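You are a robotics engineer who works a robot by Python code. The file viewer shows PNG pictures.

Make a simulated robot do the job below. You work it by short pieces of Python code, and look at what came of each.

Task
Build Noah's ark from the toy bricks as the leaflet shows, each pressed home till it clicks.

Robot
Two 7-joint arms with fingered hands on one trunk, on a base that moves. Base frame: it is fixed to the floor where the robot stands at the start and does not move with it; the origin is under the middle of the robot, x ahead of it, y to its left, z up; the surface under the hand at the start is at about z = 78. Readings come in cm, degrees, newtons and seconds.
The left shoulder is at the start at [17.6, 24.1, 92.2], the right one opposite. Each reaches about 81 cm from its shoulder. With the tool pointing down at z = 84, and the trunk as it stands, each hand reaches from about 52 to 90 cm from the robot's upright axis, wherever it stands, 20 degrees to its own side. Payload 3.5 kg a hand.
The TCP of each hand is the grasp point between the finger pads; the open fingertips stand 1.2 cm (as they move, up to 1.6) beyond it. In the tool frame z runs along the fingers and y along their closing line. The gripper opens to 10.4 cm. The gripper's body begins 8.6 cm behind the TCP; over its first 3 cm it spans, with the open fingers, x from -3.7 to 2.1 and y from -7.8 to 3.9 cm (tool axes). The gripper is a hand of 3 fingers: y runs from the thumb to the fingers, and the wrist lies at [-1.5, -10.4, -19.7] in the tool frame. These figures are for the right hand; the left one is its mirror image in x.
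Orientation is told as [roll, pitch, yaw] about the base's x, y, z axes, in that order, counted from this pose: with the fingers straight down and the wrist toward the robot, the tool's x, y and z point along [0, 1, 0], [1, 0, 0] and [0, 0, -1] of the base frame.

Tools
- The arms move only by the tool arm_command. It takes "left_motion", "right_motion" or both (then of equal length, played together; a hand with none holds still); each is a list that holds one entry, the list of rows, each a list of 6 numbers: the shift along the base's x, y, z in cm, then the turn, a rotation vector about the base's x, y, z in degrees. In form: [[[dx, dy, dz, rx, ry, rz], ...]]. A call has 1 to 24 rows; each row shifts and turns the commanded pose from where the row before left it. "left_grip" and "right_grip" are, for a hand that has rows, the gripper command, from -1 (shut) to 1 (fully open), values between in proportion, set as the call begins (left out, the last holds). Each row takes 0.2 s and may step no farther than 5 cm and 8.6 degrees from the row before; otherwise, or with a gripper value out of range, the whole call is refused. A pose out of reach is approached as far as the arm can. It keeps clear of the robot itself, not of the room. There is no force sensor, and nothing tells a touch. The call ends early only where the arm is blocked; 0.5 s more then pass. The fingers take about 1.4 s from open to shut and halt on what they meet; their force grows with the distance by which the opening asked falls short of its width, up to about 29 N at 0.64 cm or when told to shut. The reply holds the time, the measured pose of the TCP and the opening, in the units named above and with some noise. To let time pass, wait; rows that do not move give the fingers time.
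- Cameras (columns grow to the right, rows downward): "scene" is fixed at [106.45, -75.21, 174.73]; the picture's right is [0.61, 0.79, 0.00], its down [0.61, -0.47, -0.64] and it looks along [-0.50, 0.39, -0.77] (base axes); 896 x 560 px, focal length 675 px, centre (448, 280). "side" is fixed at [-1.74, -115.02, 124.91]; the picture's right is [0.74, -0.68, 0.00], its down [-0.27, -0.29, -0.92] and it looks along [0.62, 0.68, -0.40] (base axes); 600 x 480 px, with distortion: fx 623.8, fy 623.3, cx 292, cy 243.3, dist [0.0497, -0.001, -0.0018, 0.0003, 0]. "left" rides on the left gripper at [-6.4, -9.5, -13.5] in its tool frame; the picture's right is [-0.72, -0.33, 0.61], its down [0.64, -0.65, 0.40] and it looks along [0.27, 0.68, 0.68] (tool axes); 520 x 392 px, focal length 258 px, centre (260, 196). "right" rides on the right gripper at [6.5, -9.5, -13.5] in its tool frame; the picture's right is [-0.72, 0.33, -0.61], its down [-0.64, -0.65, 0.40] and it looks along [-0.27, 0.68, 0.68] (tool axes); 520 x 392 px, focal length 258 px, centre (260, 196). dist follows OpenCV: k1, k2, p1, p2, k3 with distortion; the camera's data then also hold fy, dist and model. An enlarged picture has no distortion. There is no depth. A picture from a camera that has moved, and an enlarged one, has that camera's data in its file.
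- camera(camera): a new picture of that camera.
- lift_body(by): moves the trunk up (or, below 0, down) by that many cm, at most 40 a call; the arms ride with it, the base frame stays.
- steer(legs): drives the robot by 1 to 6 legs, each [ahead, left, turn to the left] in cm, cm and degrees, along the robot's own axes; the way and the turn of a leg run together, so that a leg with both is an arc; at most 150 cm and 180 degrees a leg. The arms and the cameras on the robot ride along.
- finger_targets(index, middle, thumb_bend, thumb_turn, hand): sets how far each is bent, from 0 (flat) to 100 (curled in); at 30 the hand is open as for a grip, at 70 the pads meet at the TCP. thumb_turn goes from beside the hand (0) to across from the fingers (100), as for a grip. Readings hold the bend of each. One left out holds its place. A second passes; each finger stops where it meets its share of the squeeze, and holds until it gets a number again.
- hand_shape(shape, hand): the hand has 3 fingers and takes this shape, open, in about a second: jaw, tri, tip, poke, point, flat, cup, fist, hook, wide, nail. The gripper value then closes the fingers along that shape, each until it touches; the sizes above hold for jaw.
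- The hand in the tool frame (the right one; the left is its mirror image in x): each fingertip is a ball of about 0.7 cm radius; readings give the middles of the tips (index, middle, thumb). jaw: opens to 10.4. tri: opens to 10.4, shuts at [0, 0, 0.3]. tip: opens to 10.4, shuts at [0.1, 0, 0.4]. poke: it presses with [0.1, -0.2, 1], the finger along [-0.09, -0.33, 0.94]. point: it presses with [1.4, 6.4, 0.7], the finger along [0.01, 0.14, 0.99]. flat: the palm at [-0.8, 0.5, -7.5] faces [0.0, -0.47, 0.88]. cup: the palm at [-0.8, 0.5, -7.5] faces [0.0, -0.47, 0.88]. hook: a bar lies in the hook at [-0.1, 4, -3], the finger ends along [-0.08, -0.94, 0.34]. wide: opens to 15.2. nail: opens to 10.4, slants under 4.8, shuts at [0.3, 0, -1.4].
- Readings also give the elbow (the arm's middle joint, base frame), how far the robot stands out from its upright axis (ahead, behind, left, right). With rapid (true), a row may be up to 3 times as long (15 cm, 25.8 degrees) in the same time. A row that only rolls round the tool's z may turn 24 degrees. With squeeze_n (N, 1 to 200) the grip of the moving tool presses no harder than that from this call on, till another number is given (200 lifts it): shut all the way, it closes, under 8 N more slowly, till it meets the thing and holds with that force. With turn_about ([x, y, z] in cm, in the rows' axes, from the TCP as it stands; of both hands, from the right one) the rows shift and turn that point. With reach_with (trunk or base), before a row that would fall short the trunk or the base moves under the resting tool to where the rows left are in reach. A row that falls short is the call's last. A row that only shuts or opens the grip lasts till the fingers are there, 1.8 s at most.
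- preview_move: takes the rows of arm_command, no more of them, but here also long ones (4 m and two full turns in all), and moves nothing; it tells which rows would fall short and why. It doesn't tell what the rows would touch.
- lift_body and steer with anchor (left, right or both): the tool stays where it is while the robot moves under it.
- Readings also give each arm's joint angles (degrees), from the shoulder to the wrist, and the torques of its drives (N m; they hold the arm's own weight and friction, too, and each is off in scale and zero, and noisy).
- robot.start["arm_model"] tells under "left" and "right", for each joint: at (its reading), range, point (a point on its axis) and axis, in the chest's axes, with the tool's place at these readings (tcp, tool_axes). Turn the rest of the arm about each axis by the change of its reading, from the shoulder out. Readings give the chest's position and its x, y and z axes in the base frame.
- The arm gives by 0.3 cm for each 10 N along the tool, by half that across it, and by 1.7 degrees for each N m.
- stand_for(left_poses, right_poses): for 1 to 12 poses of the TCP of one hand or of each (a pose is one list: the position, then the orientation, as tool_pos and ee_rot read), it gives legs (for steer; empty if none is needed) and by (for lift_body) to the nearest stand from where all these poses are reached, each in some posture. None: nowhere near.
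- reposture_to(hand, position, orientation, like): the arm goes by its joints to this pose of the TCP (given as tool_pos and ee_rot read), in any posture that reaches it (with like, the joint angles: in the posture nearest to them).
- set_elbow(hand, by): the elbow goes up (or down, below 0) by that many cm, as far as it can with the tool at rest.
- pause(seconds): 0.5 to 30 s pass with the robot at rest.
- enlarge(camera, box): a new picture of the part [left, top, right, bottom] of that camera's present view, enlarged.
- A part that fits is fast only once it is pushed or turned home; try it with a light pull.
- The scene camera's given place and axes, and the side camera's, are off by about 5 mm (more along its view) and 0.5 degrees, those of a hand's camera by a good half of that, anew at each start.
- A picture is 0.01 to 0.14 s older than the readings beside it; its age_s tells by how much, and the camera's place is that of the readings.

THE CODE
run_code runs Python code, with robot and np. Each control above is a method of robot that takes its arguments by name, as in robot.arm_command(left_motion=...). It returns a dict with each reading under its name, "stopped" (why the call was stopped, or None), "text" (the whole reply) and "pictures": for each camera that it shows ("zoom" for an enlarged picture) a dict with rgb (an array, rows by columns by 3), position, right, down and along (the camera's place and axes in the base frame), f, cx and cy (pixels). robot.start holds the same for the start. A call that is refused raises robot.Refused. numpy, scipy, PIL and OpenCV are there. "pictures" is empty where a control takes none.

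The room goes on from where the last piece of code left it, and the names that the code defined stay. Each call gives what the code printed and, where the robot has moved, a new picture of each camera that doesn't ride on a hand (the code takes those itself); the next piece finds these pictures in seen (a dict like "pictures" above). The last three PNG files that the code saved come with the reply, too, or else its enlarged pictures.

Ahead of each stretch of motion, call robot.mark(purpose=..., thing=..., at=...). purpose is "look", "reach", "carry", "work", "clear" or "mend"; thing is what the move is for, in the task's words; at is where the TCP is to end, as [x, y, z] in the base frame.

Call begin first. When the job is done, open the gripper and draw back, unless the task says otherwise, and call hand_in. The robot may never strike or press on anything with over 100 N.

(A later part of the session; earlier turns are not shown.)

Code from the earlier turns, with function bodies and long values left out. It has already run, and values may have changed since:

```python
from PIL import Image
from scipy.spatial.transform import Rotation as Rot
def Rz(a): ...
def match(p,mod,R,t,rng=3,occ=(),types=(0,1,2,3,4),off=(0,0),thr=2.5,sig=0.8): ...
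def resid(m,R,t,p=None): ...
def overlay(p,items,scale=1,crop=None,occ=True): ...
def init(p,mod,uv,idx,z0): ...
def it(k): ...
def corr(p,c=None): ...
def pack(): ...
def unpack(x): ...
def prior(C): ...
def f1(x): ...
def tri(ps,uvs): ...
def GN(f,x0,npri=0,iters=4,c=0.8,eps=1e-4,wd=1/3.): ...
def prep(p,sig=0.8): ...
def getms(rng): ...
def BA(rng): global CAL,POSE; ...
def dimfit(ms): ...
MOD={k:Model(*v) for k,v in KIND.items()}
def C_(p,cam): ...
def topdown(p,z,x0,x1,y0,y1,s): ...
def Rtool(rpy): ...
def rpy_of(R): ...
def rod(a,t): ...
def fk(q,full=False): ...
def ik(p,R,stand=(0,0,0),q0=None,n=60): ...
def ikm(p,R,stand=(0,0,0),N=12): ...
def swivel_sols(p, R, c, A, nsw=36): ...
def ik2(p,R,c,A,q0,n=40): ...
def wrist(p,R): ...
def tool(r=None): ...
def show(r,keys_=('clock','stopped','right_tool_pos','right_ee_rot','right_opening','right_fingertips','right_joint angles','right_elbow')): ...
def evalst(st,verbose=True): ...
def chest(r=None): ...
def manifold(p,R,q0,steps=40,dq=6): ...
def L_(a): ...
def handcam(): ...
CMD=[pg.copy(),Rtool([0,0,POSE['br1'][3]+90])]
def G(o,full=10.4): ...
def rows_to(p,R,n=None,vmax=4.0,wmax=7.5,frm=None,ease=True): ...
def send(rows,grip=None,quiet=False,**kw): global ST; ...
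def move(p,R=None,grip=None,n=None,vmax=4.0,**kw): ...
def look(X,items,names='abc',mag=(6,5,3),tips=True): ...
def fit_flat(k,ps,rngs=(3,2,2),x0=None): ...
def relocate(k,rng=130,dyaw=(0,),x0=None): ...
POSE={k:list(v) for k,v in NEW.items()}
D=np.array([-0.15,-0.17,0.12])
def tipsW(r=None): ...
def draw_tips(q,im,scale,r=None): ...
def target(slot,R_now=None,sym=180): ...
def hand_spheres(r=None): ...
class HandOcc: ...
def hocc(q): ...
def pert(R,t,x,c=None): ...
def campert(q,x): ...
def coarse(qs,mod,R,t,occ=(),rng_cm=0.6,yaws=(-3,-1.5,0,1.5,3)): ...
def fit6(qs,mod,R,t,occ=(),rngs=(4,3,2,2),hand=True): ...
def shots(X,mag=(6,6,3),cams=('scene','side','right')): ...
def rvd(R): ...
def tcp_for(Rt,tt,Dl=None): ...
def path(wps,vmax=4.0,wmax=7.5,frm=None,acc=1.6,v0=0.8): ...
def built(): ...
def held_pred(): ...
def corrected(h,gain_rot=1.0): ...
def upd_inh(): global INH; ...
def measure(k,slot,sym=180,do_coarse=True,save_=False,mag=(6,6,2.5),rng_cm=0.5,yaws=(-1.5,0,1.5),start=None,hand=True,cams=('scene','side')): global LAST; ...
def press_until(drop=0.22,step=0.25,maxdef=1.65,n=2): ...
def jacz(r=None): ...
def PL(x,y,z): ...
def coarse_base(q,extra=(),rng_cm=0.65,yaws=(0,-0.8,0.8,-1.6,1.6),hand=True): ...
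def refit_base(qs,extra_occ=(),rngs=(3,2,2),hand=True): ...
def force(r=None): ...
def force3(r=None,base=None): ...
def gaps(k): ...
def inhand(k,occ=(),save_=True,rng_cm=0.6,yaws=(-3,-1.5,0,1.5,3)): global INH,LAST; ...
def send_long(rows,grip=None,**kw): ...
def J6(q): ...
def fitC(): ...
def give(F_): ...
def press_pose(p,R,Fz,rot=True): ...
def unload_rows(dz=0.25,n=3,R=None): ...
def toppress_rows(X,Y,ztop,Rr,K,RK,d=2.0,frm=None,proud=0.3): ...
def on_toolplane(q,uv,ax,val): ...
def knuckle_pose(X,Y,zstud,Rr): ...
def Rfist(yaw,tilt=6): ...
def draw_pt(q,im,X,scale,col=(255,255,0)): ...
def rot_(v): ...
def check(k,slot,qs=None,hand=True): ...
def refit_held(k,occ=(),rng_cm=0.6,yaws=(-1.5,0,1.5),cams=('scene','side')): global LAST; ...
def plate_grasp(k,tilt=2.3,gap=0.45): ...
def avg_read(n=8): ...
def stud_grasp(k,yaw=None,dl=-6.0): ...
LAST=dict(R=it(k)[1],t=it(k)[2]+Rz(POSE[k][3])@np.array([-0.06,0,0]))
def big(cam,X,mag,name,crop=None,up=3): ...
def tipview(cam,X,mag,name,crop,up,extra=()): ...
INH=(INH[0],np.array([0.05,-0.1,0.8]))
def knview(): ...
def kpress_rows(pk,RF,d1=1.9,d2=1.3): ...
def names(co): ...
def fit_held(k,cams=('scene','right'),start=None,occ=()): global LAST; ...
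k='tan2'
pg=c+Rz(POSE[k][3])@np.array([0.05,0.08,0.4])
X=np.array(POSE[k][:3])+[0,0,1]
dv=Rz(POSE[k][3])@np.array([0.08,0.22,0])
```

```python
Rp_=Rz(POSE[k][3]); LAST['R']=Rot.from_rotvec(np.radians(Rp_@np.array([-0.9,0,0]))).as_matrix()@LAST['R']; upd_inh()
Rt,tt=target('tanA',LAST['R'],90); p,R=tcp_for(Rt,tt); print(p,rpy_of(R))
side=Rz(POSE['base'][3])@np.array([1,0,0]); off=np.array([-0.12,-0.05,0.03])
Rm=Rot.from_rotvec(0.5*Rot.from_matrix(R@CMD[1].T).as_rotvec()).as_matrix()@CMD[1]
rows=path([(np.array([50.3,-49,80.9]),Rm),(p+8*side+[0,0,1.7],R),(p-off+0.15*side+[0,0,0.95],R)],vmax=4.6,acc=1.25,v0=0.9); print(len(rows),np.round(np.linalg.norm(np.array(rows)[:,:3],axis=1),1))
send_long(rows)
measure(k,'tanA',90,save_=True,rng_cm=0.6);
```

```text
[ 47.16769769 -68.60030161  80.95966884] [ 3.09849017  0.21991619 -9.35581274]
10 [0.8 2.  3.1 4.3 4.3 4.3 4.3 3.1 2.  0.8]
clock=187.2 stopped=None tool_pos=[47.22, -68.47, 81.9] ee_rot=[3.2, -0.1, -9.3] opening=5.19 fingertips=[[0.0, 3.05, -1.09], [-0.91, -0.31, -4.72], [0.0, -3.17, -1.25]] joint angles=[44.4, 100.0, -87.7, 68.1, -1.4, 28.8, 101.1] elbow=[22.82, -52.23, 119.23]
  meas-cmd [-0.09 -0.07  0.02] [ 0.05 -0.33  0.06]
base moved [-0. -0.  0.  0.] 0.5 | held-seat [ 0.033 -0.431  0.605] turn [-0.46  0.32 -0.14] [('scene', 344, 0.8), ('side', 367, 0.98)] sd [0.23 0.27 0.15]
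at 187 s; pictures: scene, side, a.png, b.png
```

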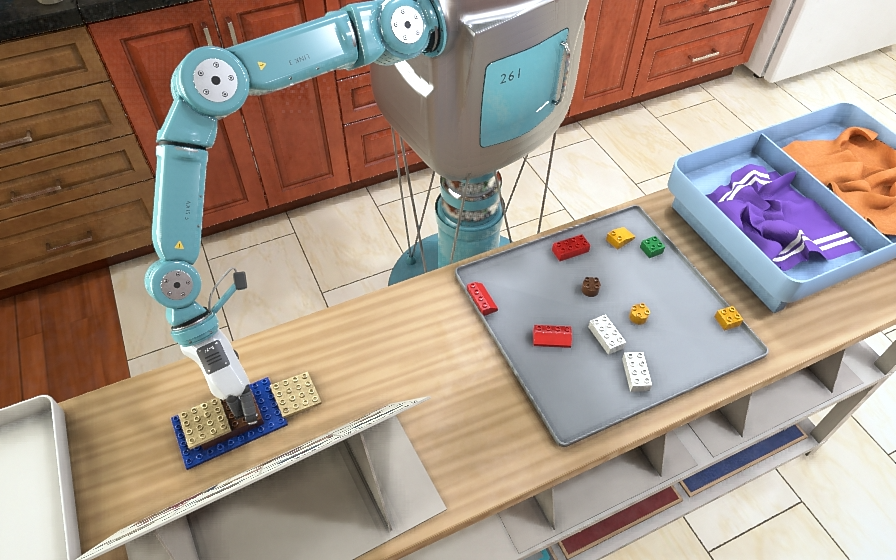

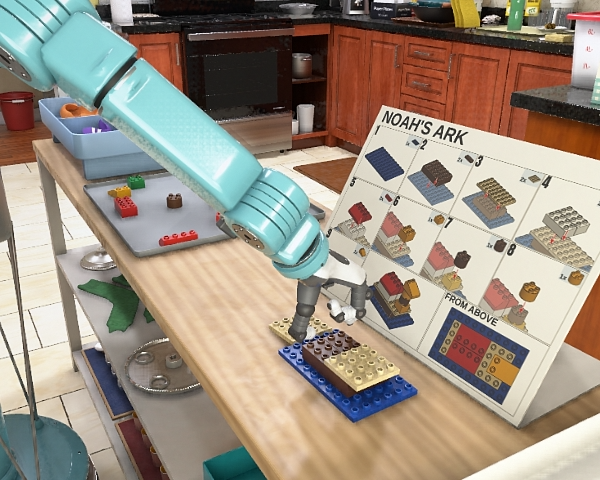

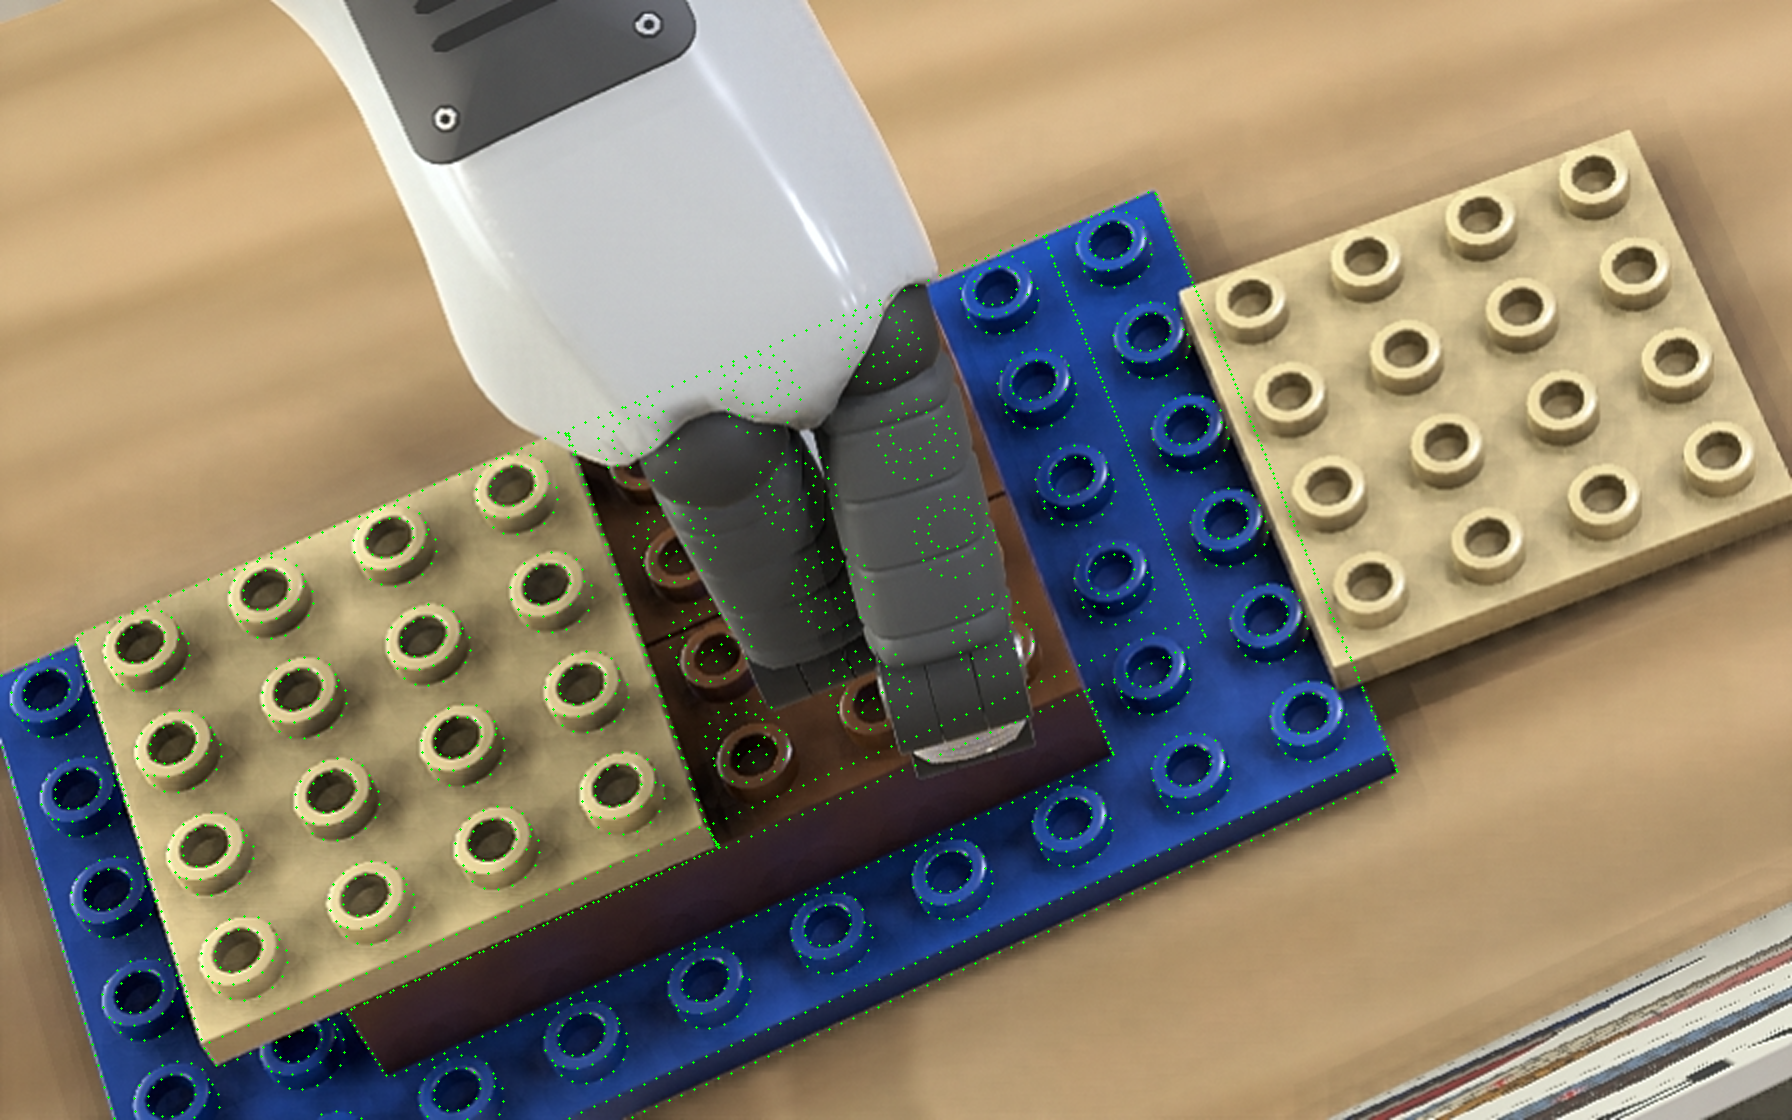

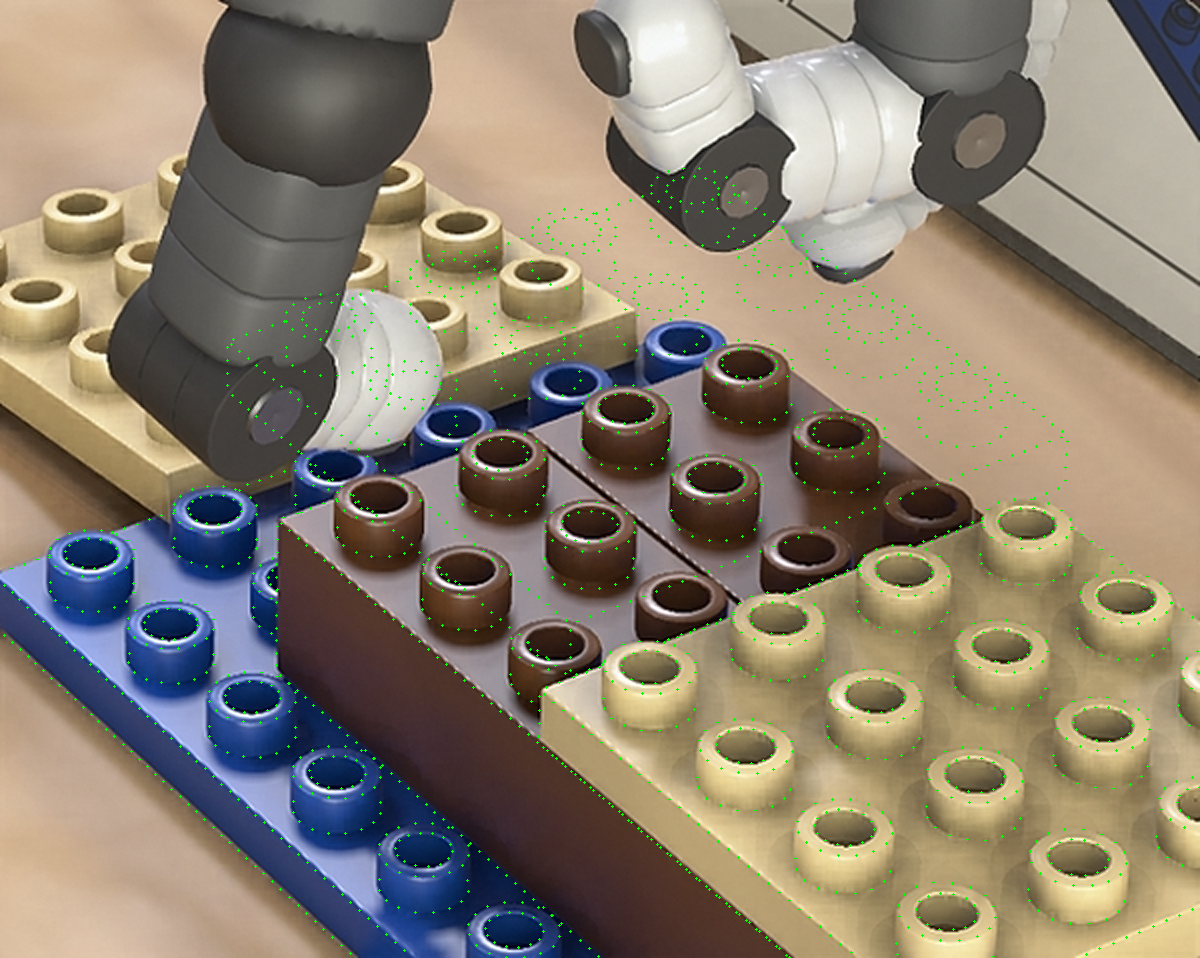

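```python
Rp=Rz(POSE['base'][3])
Rs=Rp@Rz(-2)@Rot.from_rotvec(np.radians([0,5.9,0])).as_matrix(); ts=PL(11.0,0.2,0.33)
qs=shots(ts+[0,0,0.5],(6,6,2.5),('scene','side'))
R_,t_,e_=coarse(qs[:2],MOD[k],Rs,ts,occ=built(),rng_cm=0.7,yaws=(-3,-1.5,0,1.5,3))
R_,t_,info,sd_=fit6(qs[:2],MOD[k],R_,t_,occ=built())
print(np.round(Rp.T@(t_-np.array(POSE['base'][:3])),3),np.round(Rp.T@rvd(R_@Rp.T),2),info)
for q,n in zip(qs,'ab'): Image.fromarray(overlay(q,built()+[(MOD[k],R_,t_)],2)).save(n+'.png')
LEAN=(R_,t_)
```

```text
[10.842 -0.525  0.34 ] [ 0.    6.12 -0.14] [('scene', 866, 0.25), ('side', 415, 0.49)]
at 187 s; pictures: a.png, b.png
```

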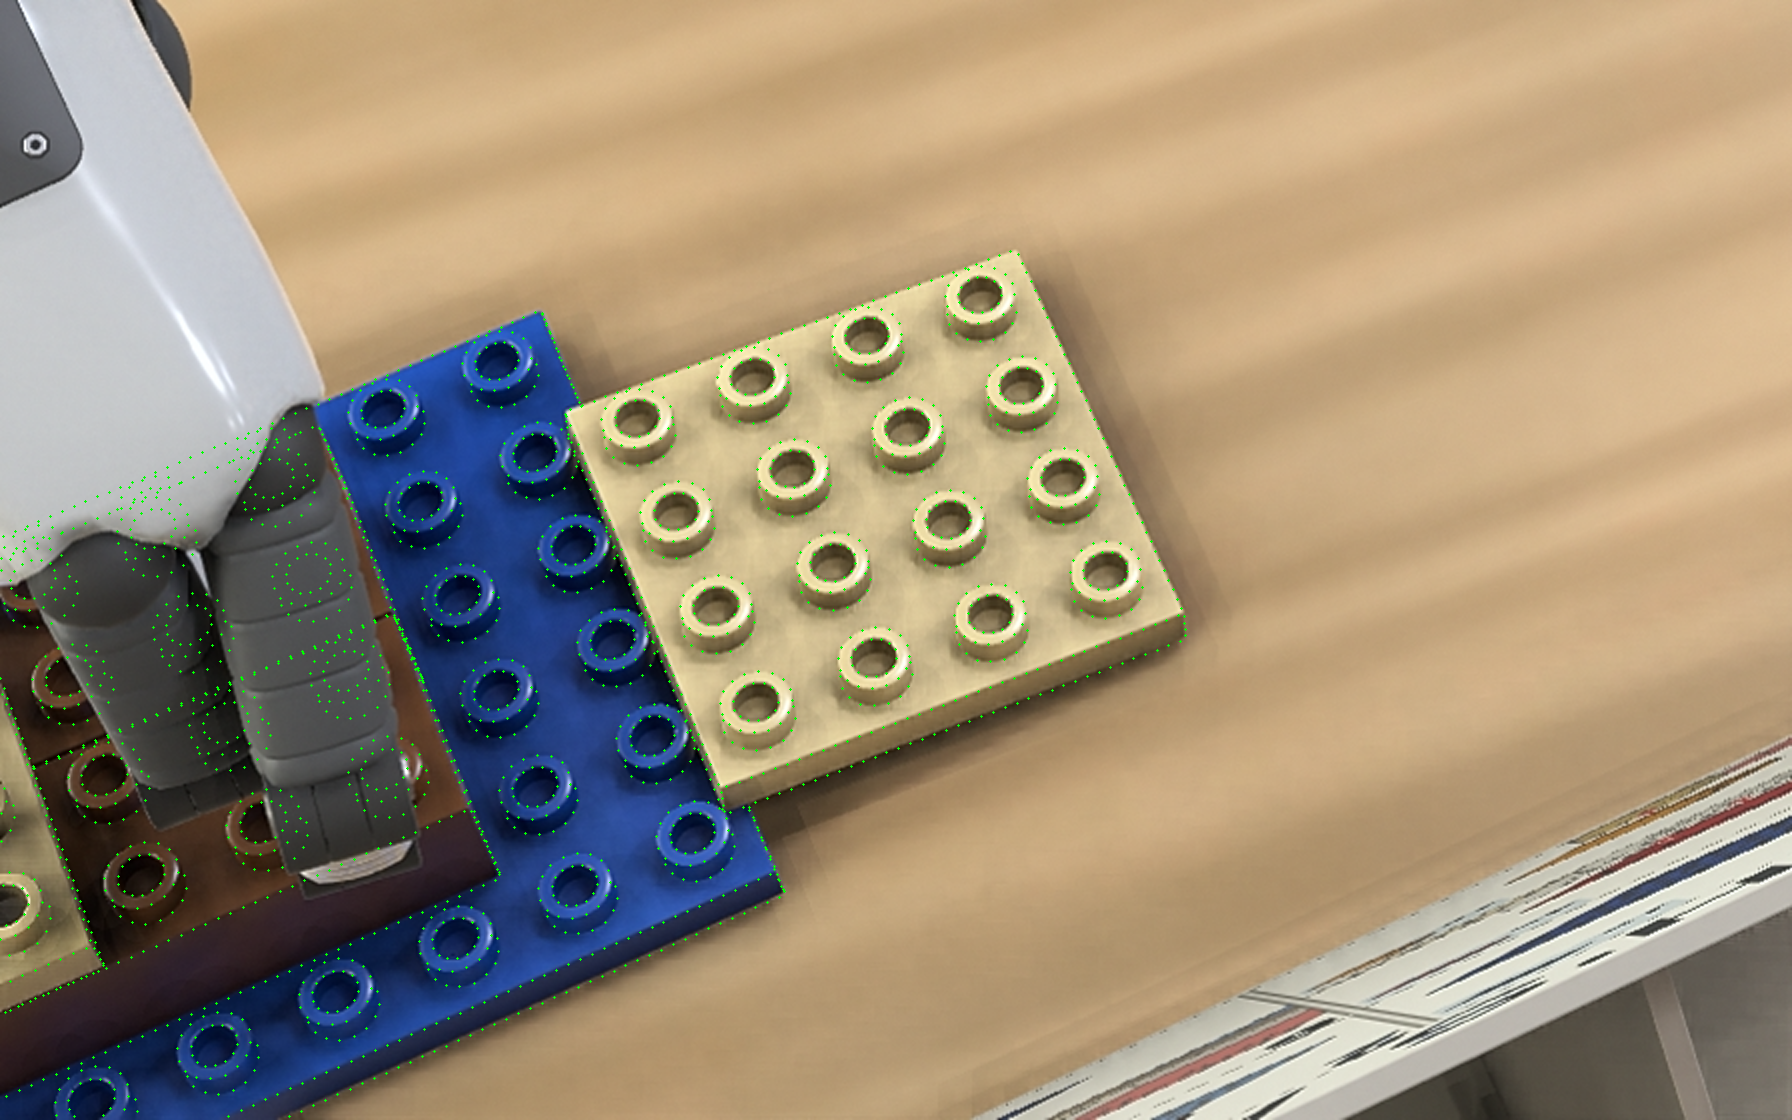

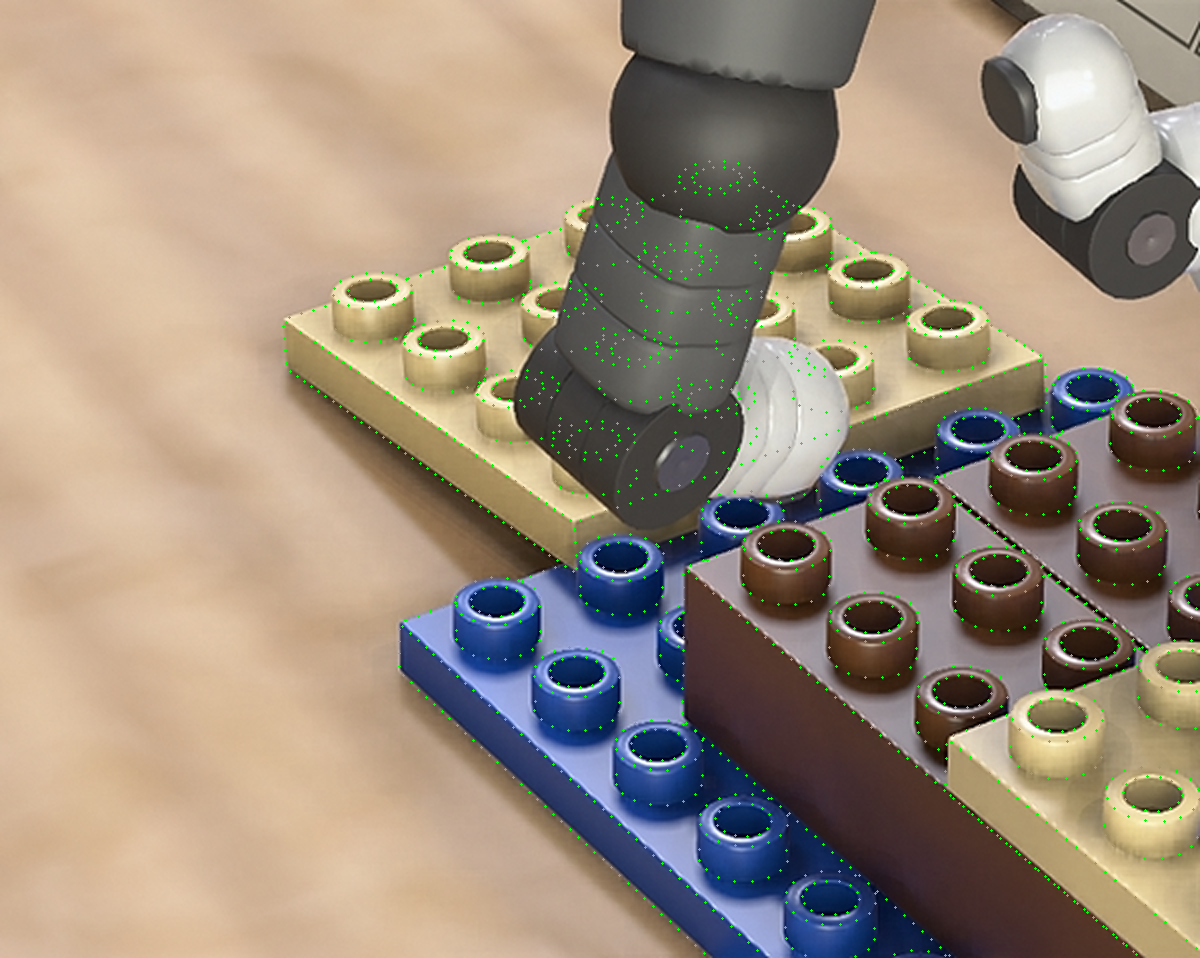

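```python
yaw=POSE['base'][3]-90-0.1
Rg=Rot.from_rotvec(np.radians(Rp@np.array([0,3.0,0]))).as_matrix()@Rtool([0,-0.4,yaw]); pg=PL(10.1,-0.65,1.32)+D
robot.mark(purpose='mend',thing='second tan 4x4 plate',at=L_(pg))
off=np.array([-0.05,-0.05,0.03])
rows=path([(CMD[0]+[0.3,2,0.9],CMD[1]),(pg-off+[0,0,3.2],Rg)],vmax=2.5,wmax=4,acc=0.8,v0=0.7)
send(rows,G(7.0),squeeze_n=15)
ST=robot.hand_shape(shape='jaw',hand='right')
send(rows_to(pg-off+[0,0,0.12],Rg,n=6),G(8.0)); t0=np.array(ST['right_joint torques'])
print('tips in plate frame',np.round((tipsW()-D-LEAN[1])@LEAN[0],2).tolist(),'height',np.round(tipsW()[:,2]-77.9,2))
X=LEAN[1]+[0,0,0.5]
tipview('side',X,6,'a',None,2); tipview('scene',X,6,'b',(300,220),2)
```

```text
clock=188.7 stopped=None tool_pos=[48.81, -61.88, 82.31] ee_rot=[-3.3, -0.6, -9.8] opening=7.05 fingertips=[[-0.01, 4.12, 0.29], [-0.85, -0.42, -4.64], [0.04, -4.3, 0.21]] joint angles=[36.4, 107.4, -79.6, 94.1, -12.6, 4.5, 111.6] elbow=[21.78, -51.59, 122.66]
  meas-cmd [-0.03  0.21 -0.08] [-0.33 -0.14  0.2 ]
clock=191.1 stopped=None tool_pos=[48.74, -62.27, 79.4] ee_rot=[-3.2, -0.6, -9.9] opening=7.98 fingertips=[[0.59, 4.62, 0.44], [-1.15, 4.73, 0.34], [0.03, -4.81, 0.29]] joint angles=[45.3, 102.7, -88.7, 90.2, -11.3, 4.0, 107.5] elbow=[22.01, -51.98, 120.06]
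  meas-cmd [-0.1  -0.18  0.09] [-0.23 -0.16  0.1 ]
tips in plate frame [[-0.38, -4.72, 0.7], [-2.12, -4.83, 0.71], [-0.96, 4.71, 0.72]] height [1.08 1.27 1.16]
at 191 s; pictures: scene, side, a.png, b.png
```

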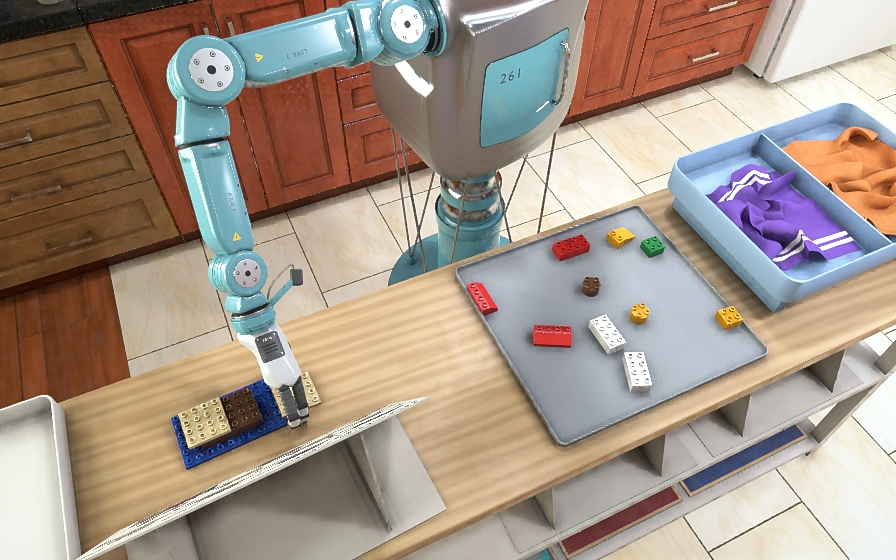

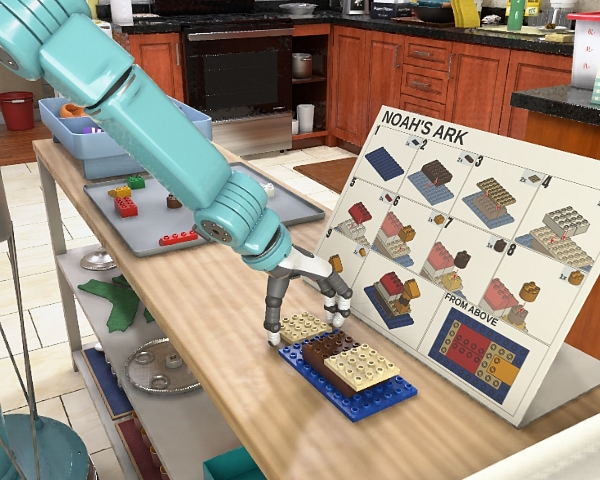

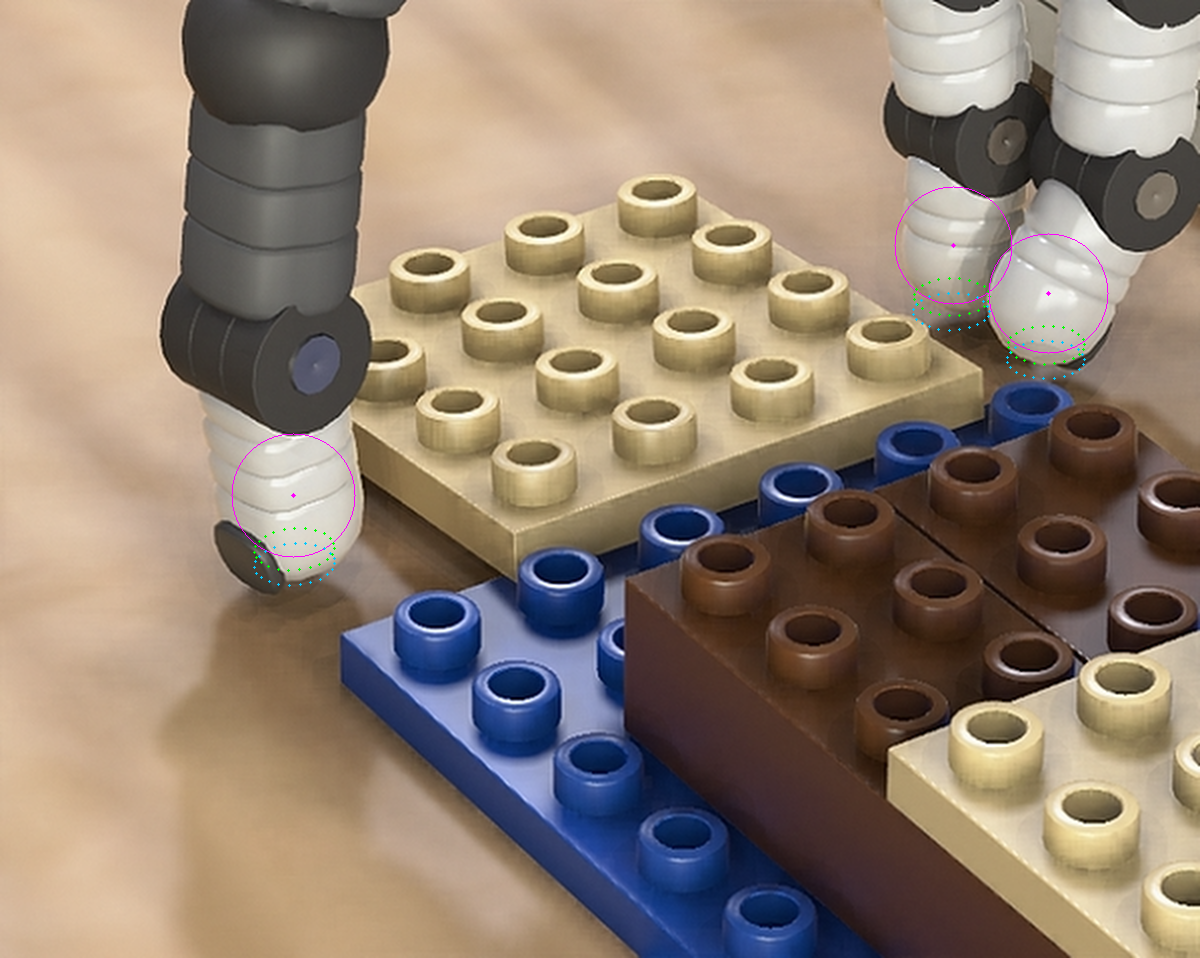

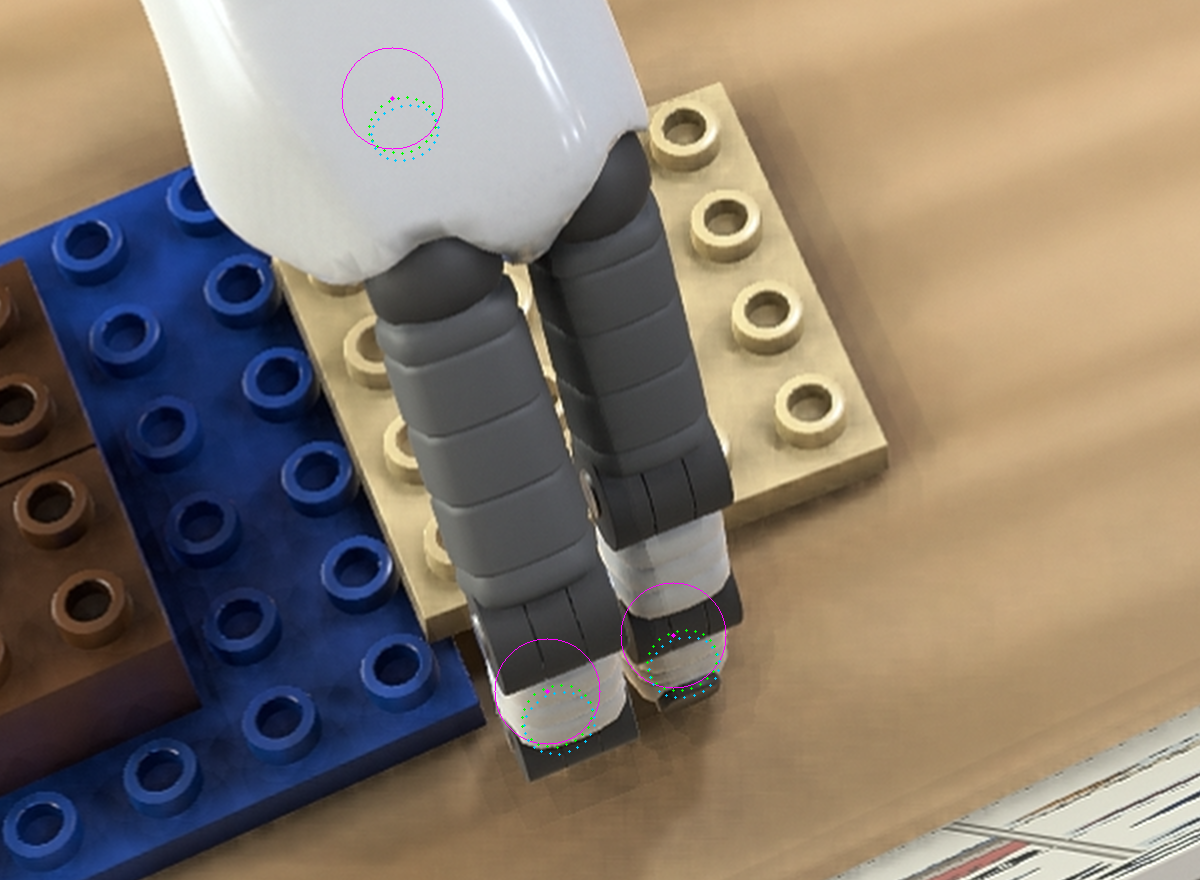

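```python
send([[0,0.05,-0.17,0,0,0]],quiet=True); print(force3(),tool()[0])
send([[0]*6],-1,squeeze_n=15)
print('tips in plate frame',np.round((tipsW()-D-LEAN[1])@LEAN[0],2).tolist(),'height',np.round(tipsW()[:,2]-77.9,2),force3())
LAST=dict(R=LEAN[0],t=LEAN[1]); upd_inh()
robot.mark(purpose='carry',thing='second tan 4x4 plate',at=L_(PL(2.3,0,3.7)))
send([[0,0.05,0.3,0,0,0],[0,0.05,0.5,0,0,0],[0,0,0.4,0,0,0]])
refit_held(k,occ=built(),rng_cm=0.5); print(INH[1])
print('tips in plate frame',np.round((tipsW()-D-LAST['t'])@LAST['R'],2).tolist())
q=tipview('side',X+[0,0,1],6,'a',None,2)
```

```text
(array([-0.8,  0.2,  2.2]), array([-0.56, -0.01,  0.48, -0.02, -0.05,  0.  ,  0.08])) [ 48.79 -62.14  79.1 ]
clock=192.6 stopped=None tool_pos=[48.66, -62.09, 79.25] ee_rot=[-3.1, -0.5, -9.9] opening=6.11 fingertips=[[0.58, 3.7, 0.42], [-1.05, 3.77, 0.37], [-0.01, -3.99, 0.3]] joint angles=[45.9, 102.7, -89.4, 90.3, -11.1, 3.9, 107.3] elbow=[21.95, -51.91, 120.09]
  meas-cmd [-0.18 -0.05  0.11] [-0.11 -0.08  0.1 ]
tips in plate frame [[-0.21, -3.69, 0.57], [-1.84, -3.76, 0.54], [-0.82, 4.0, 0.59]] height [0.93 1.07 1.02] (array([-0.4, -0.1,  2.3]), array([ 0.29,  0.08, -0.29,  0.17, -0.  , -0.07, -0.03]))
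clock=193.7 stopped=None tool_pos=[48.85, -62.14, 80.31] ee_rot=[-3.2, -0.6, -9.9] opening=5.69 fingertips=[[0.58, 3.41, 0.31], [-1.02, 3.62, 0.36], [-0.07, -3.81, 0.29]] joint angles=[41.8, 104.5, -85.3, 92.1, -11.3, 3.9, 108.5] elbow=[22.07, -52.12, 120.83]
  meas-cmd [ 0.01 -0.2  -0.03] [-0.23 -0.16  0.1 ]
slip [-0.3   0.19  0.1 ] [-0.36 -0.14 -0.34] [('scene', 285, 0.26), ('side', 640, 0.49)]
[ 0.89661543 -0.31960694  0.85988911]
tips in plate frame [[-0.32, -3.73, 0.55], [-1.91, -3.95, 0.41], [-1.03, 3.49, 0.49]]
at 194 s; pictures: scene, side, a.png
```

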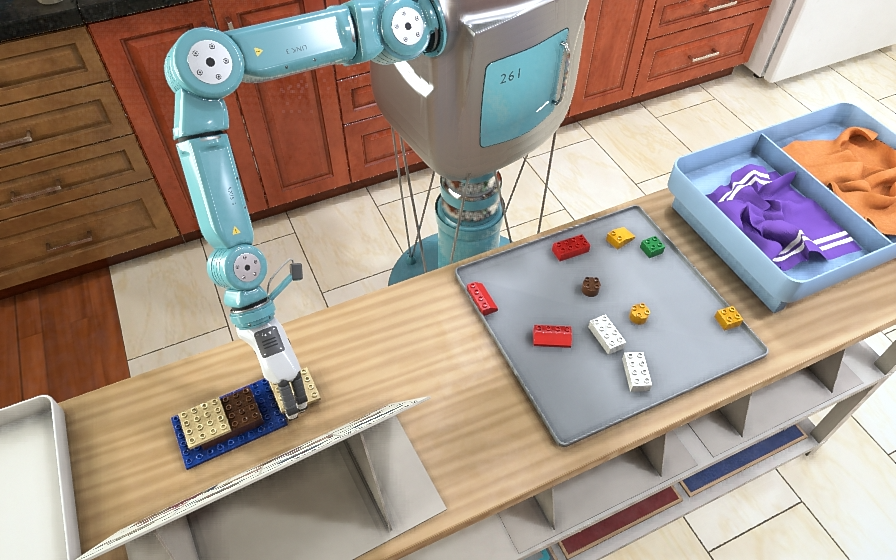

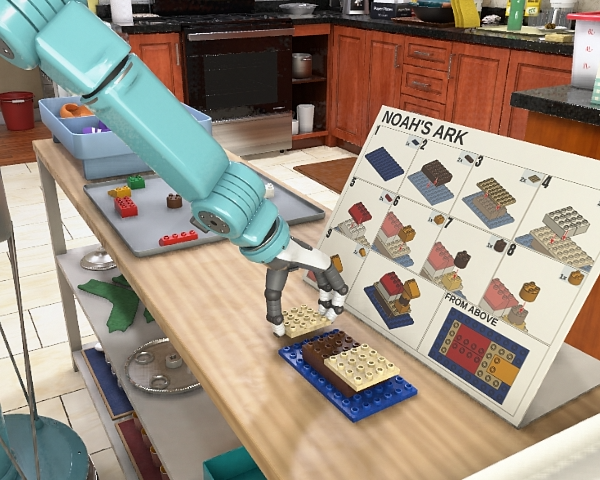

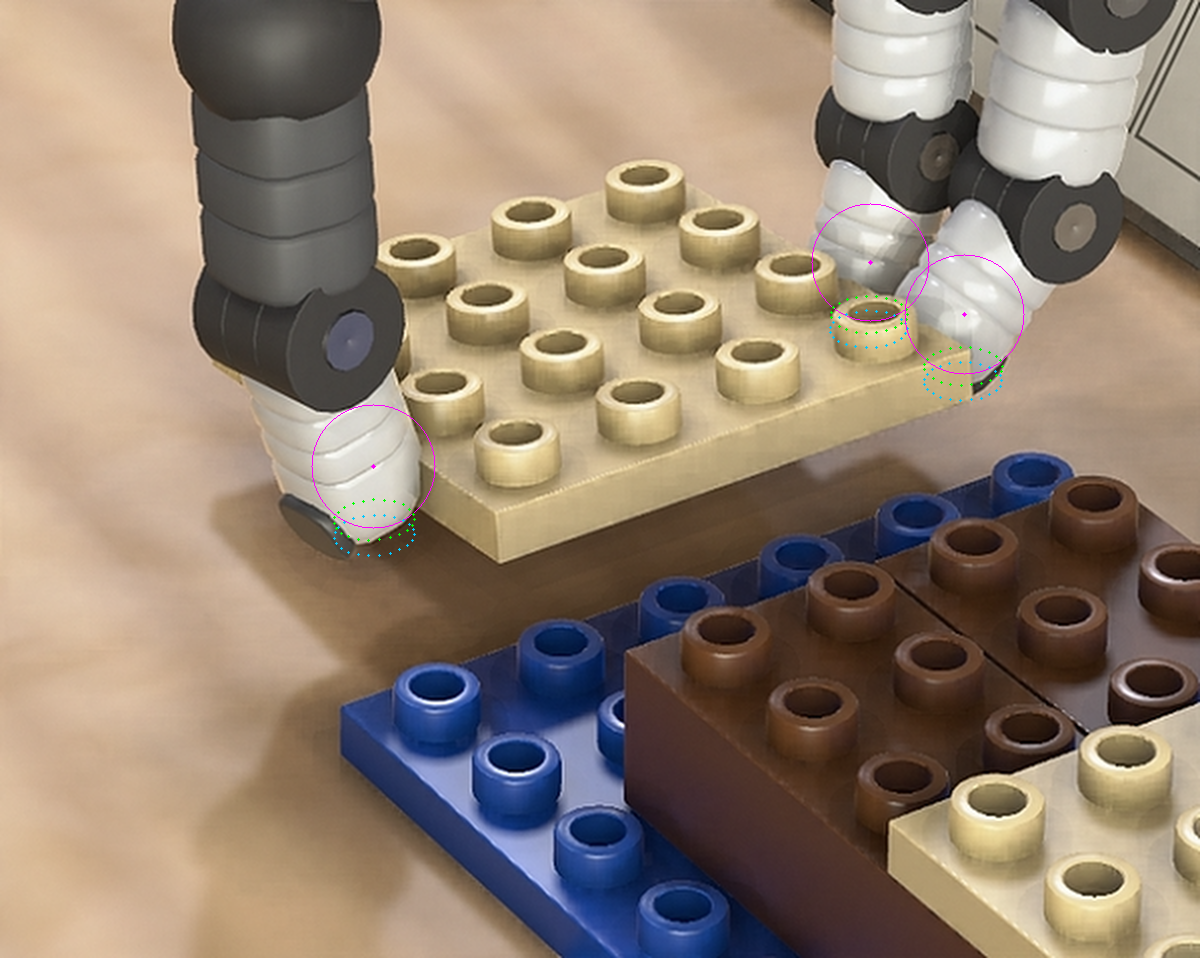

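```python
LAST['Rt'],LAST['tt']=target('tanA',LAST['R'],90)
p,R=corrected(0.85); p=p+0.12*side
rows=path([(np.r_[CMD[0][:2]-1.2*side[:2],p[2]+0.6],Rot.from_rotvec(0.6*Rot.from_matrix(R@CMD[1].T).as_rotvec()).as_matrix()@CMD[1]),(p+1.0*side+[0,0,0.6],R),(p,R)],vmax=2.0,wmax=3,acc=0.6,v0=0.5); print(len(rows),rpy_of(R))
send(rows)
measure(k,'tanA',90,save_=True,rng_cm=0.5);
```

```text
8 [ 3.55392476 -0.1418166  -9.54572763]
clock=195.5 stopped=None tool_pos=[46.99, -69.69, 82.13] ee_rot=[3.4, -0.2, -9.7] opening=5.7 fingertips=[[0.58, 3.41, 0.31], [-1.02, 3.62, 0.36], [-0.07, -3.81, 0.29]] joint angles=[47.8, 98.9, -90.5, 63.7, -1.9, 31.9, 101.3] elbow=[22.87, -52.07, 118.12]
  meas-cmd [-0.14 -0.19 -0.04] [-0.16 -0.03 -0.15]
base moved [ 0. -0.  0.  0.] 0.5 | held-seat [-0.022 -0.023  0.843] turn [ 0.09 -0.03 -0.28] [('scene', 358, 0.25), ('side', 637, 0.5)] sd [0.13 0.13 0.1 ]
at 196 s; pictures: scene, side, a.png, b.png
```

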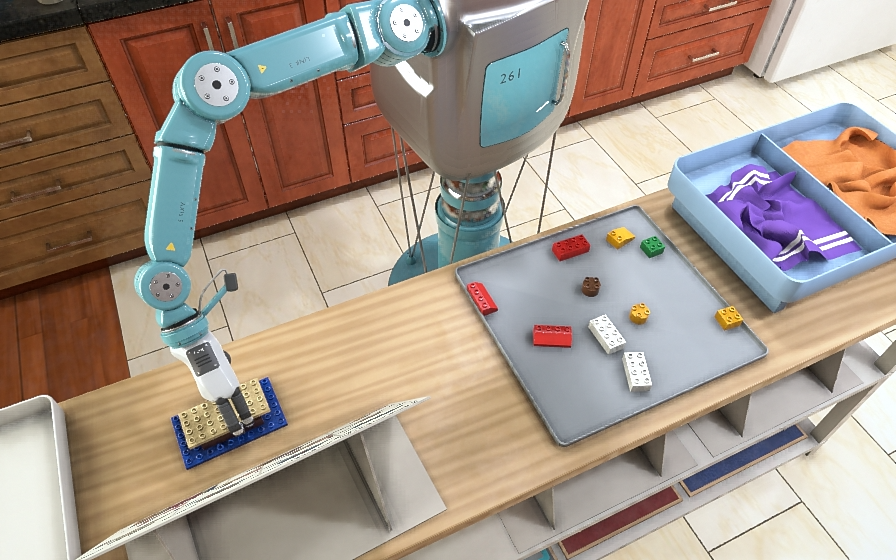

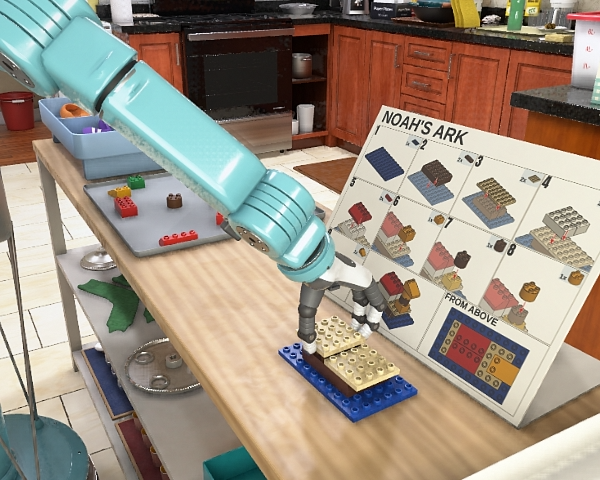

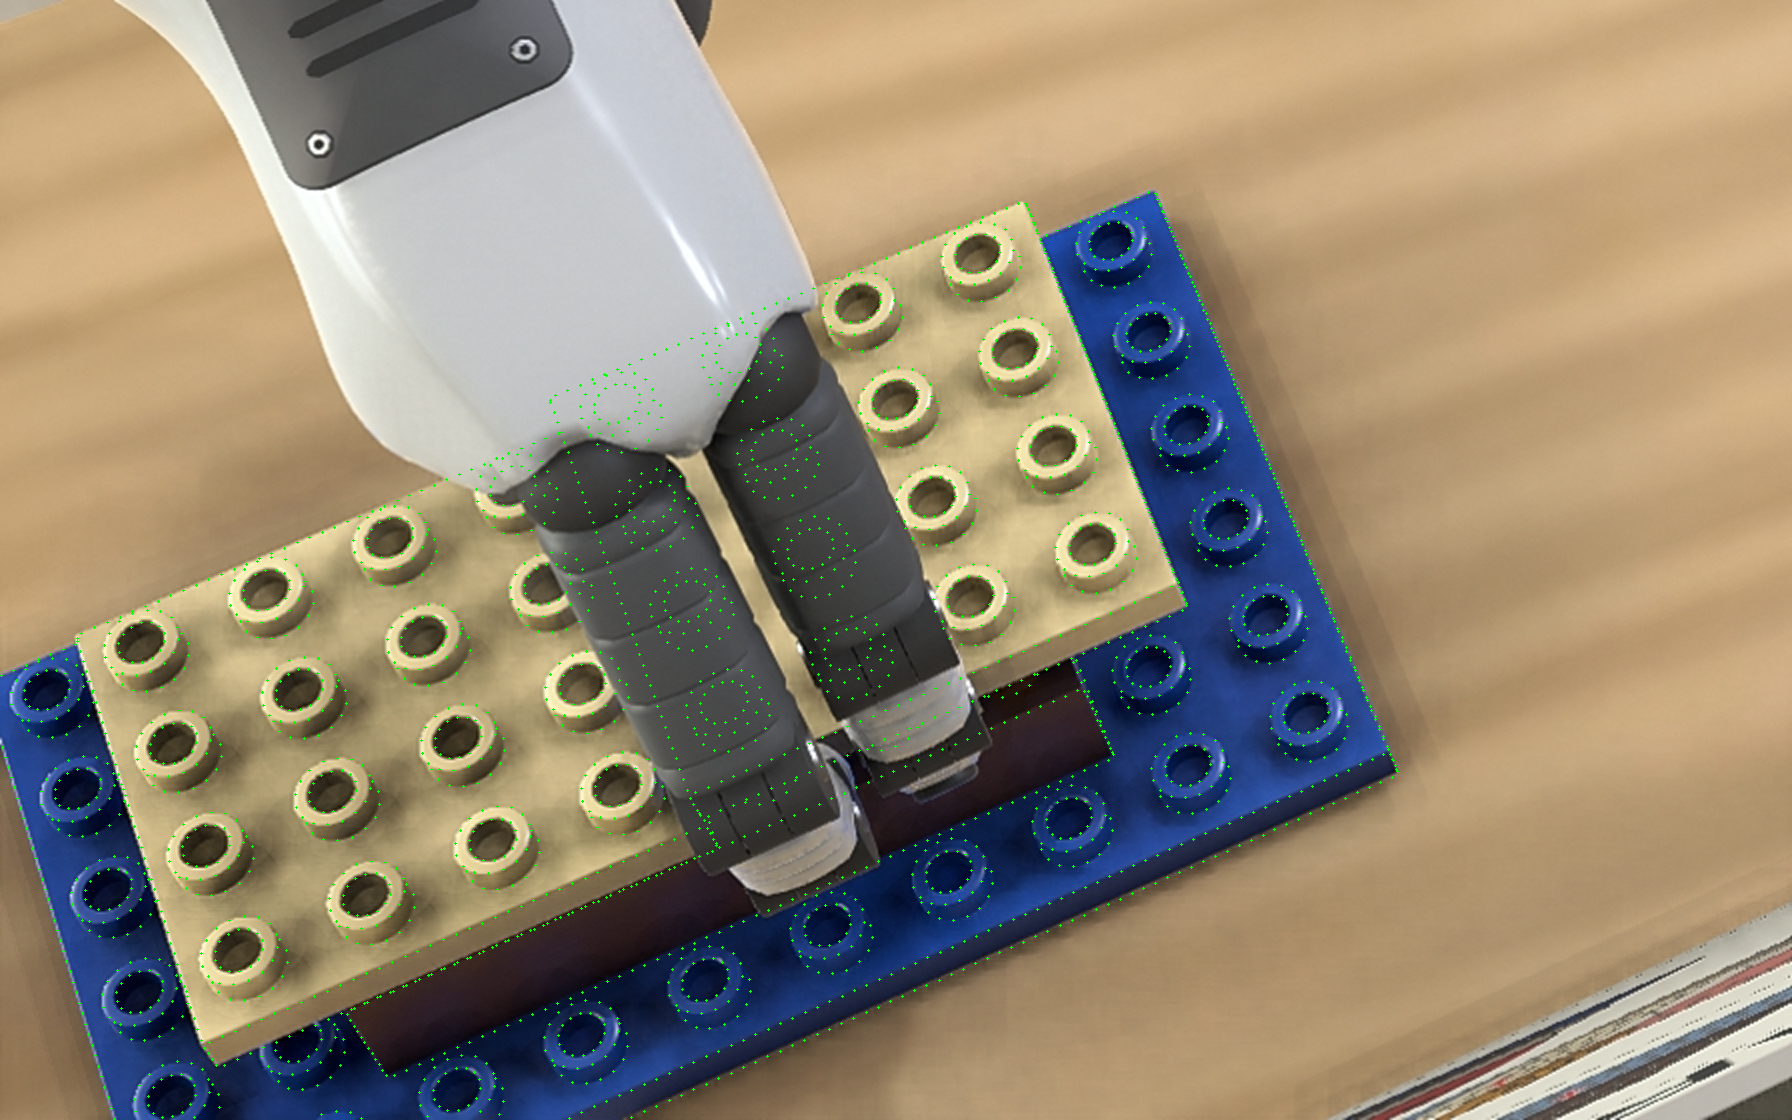

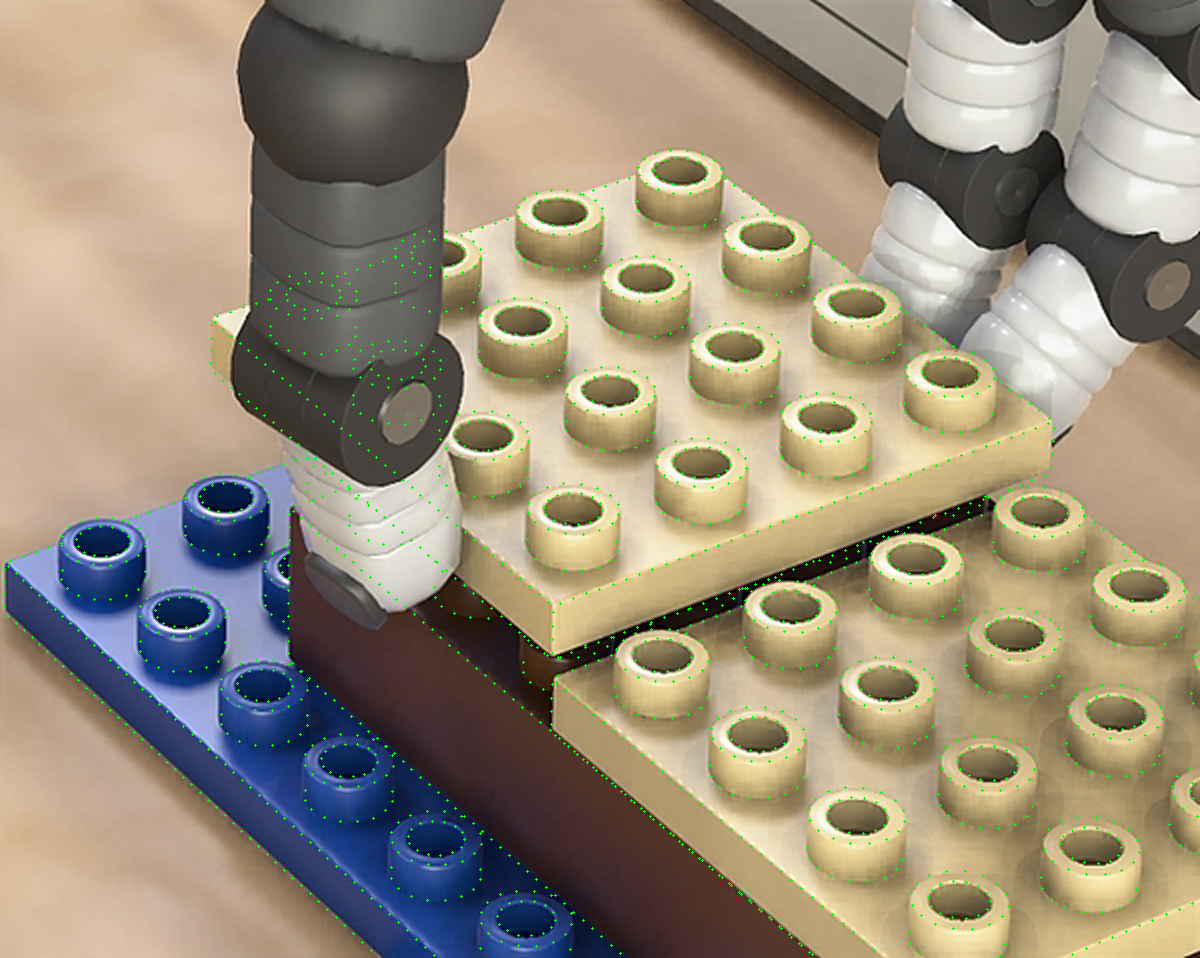

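```python
t0=np.array(ST['right_joint torques']); dp,dr=give([0,0,10]); print(dp,dr); KU=-dp/dp[2]
p,R=corrected(0.35)
a=(p+0.05*side+[0,0,0.2],R)
robot.mark(purpose='work',thing='second tan 4x4 plate',at=L_(p))
send(rows_to(a[0],R,n=1)+rows_to(p+0.02*side+0.3*KU,R,n=2,frm=a)); print(force3())
measure(k,'tanA',90,save_=True,rng_cm=0.3);
```

```text
[ 0.08092096 -0.31519394  0.3938251 ] [-0.30176467 -0.39324836 -0.32051314]
clock=196.4 stopped=None tool_pos=[46.9, -69.51, 81.67] ee_rot=[3.3, -0.5, -9.3] opening=5.7 fingertips=[[0.58, 3.41, 0.31], [-1.02, 3.62, 0.36], [-0.07, -3.81, 0.29]] joint angles=[48.1, 98.3, -91.6, 63.5, -0.1, 31.6, 99.3] elbow=[23.22, -52.12, 117.89]
  meas-cmd [-0.15 -0.3   0.29] [-0.26 -0.23 -0.03]
(array([ 2. , -2.2,  6.5]), array([-0.01,  0.22,  0.04,  0.26, -0.  , -0.07, -0.05]))
base moved [-0.    0.    0.   -0.01] 0.5 | held-seat [ 0.098 -0.042  0.413] turn [0.05 0.22 0.44] [('scene', 345, 0.25), ('side', 611, 0.49)] sd [0.13 0.13 0.1 ]
at 196 s; pictures: scene, side, a.png, b.png
```

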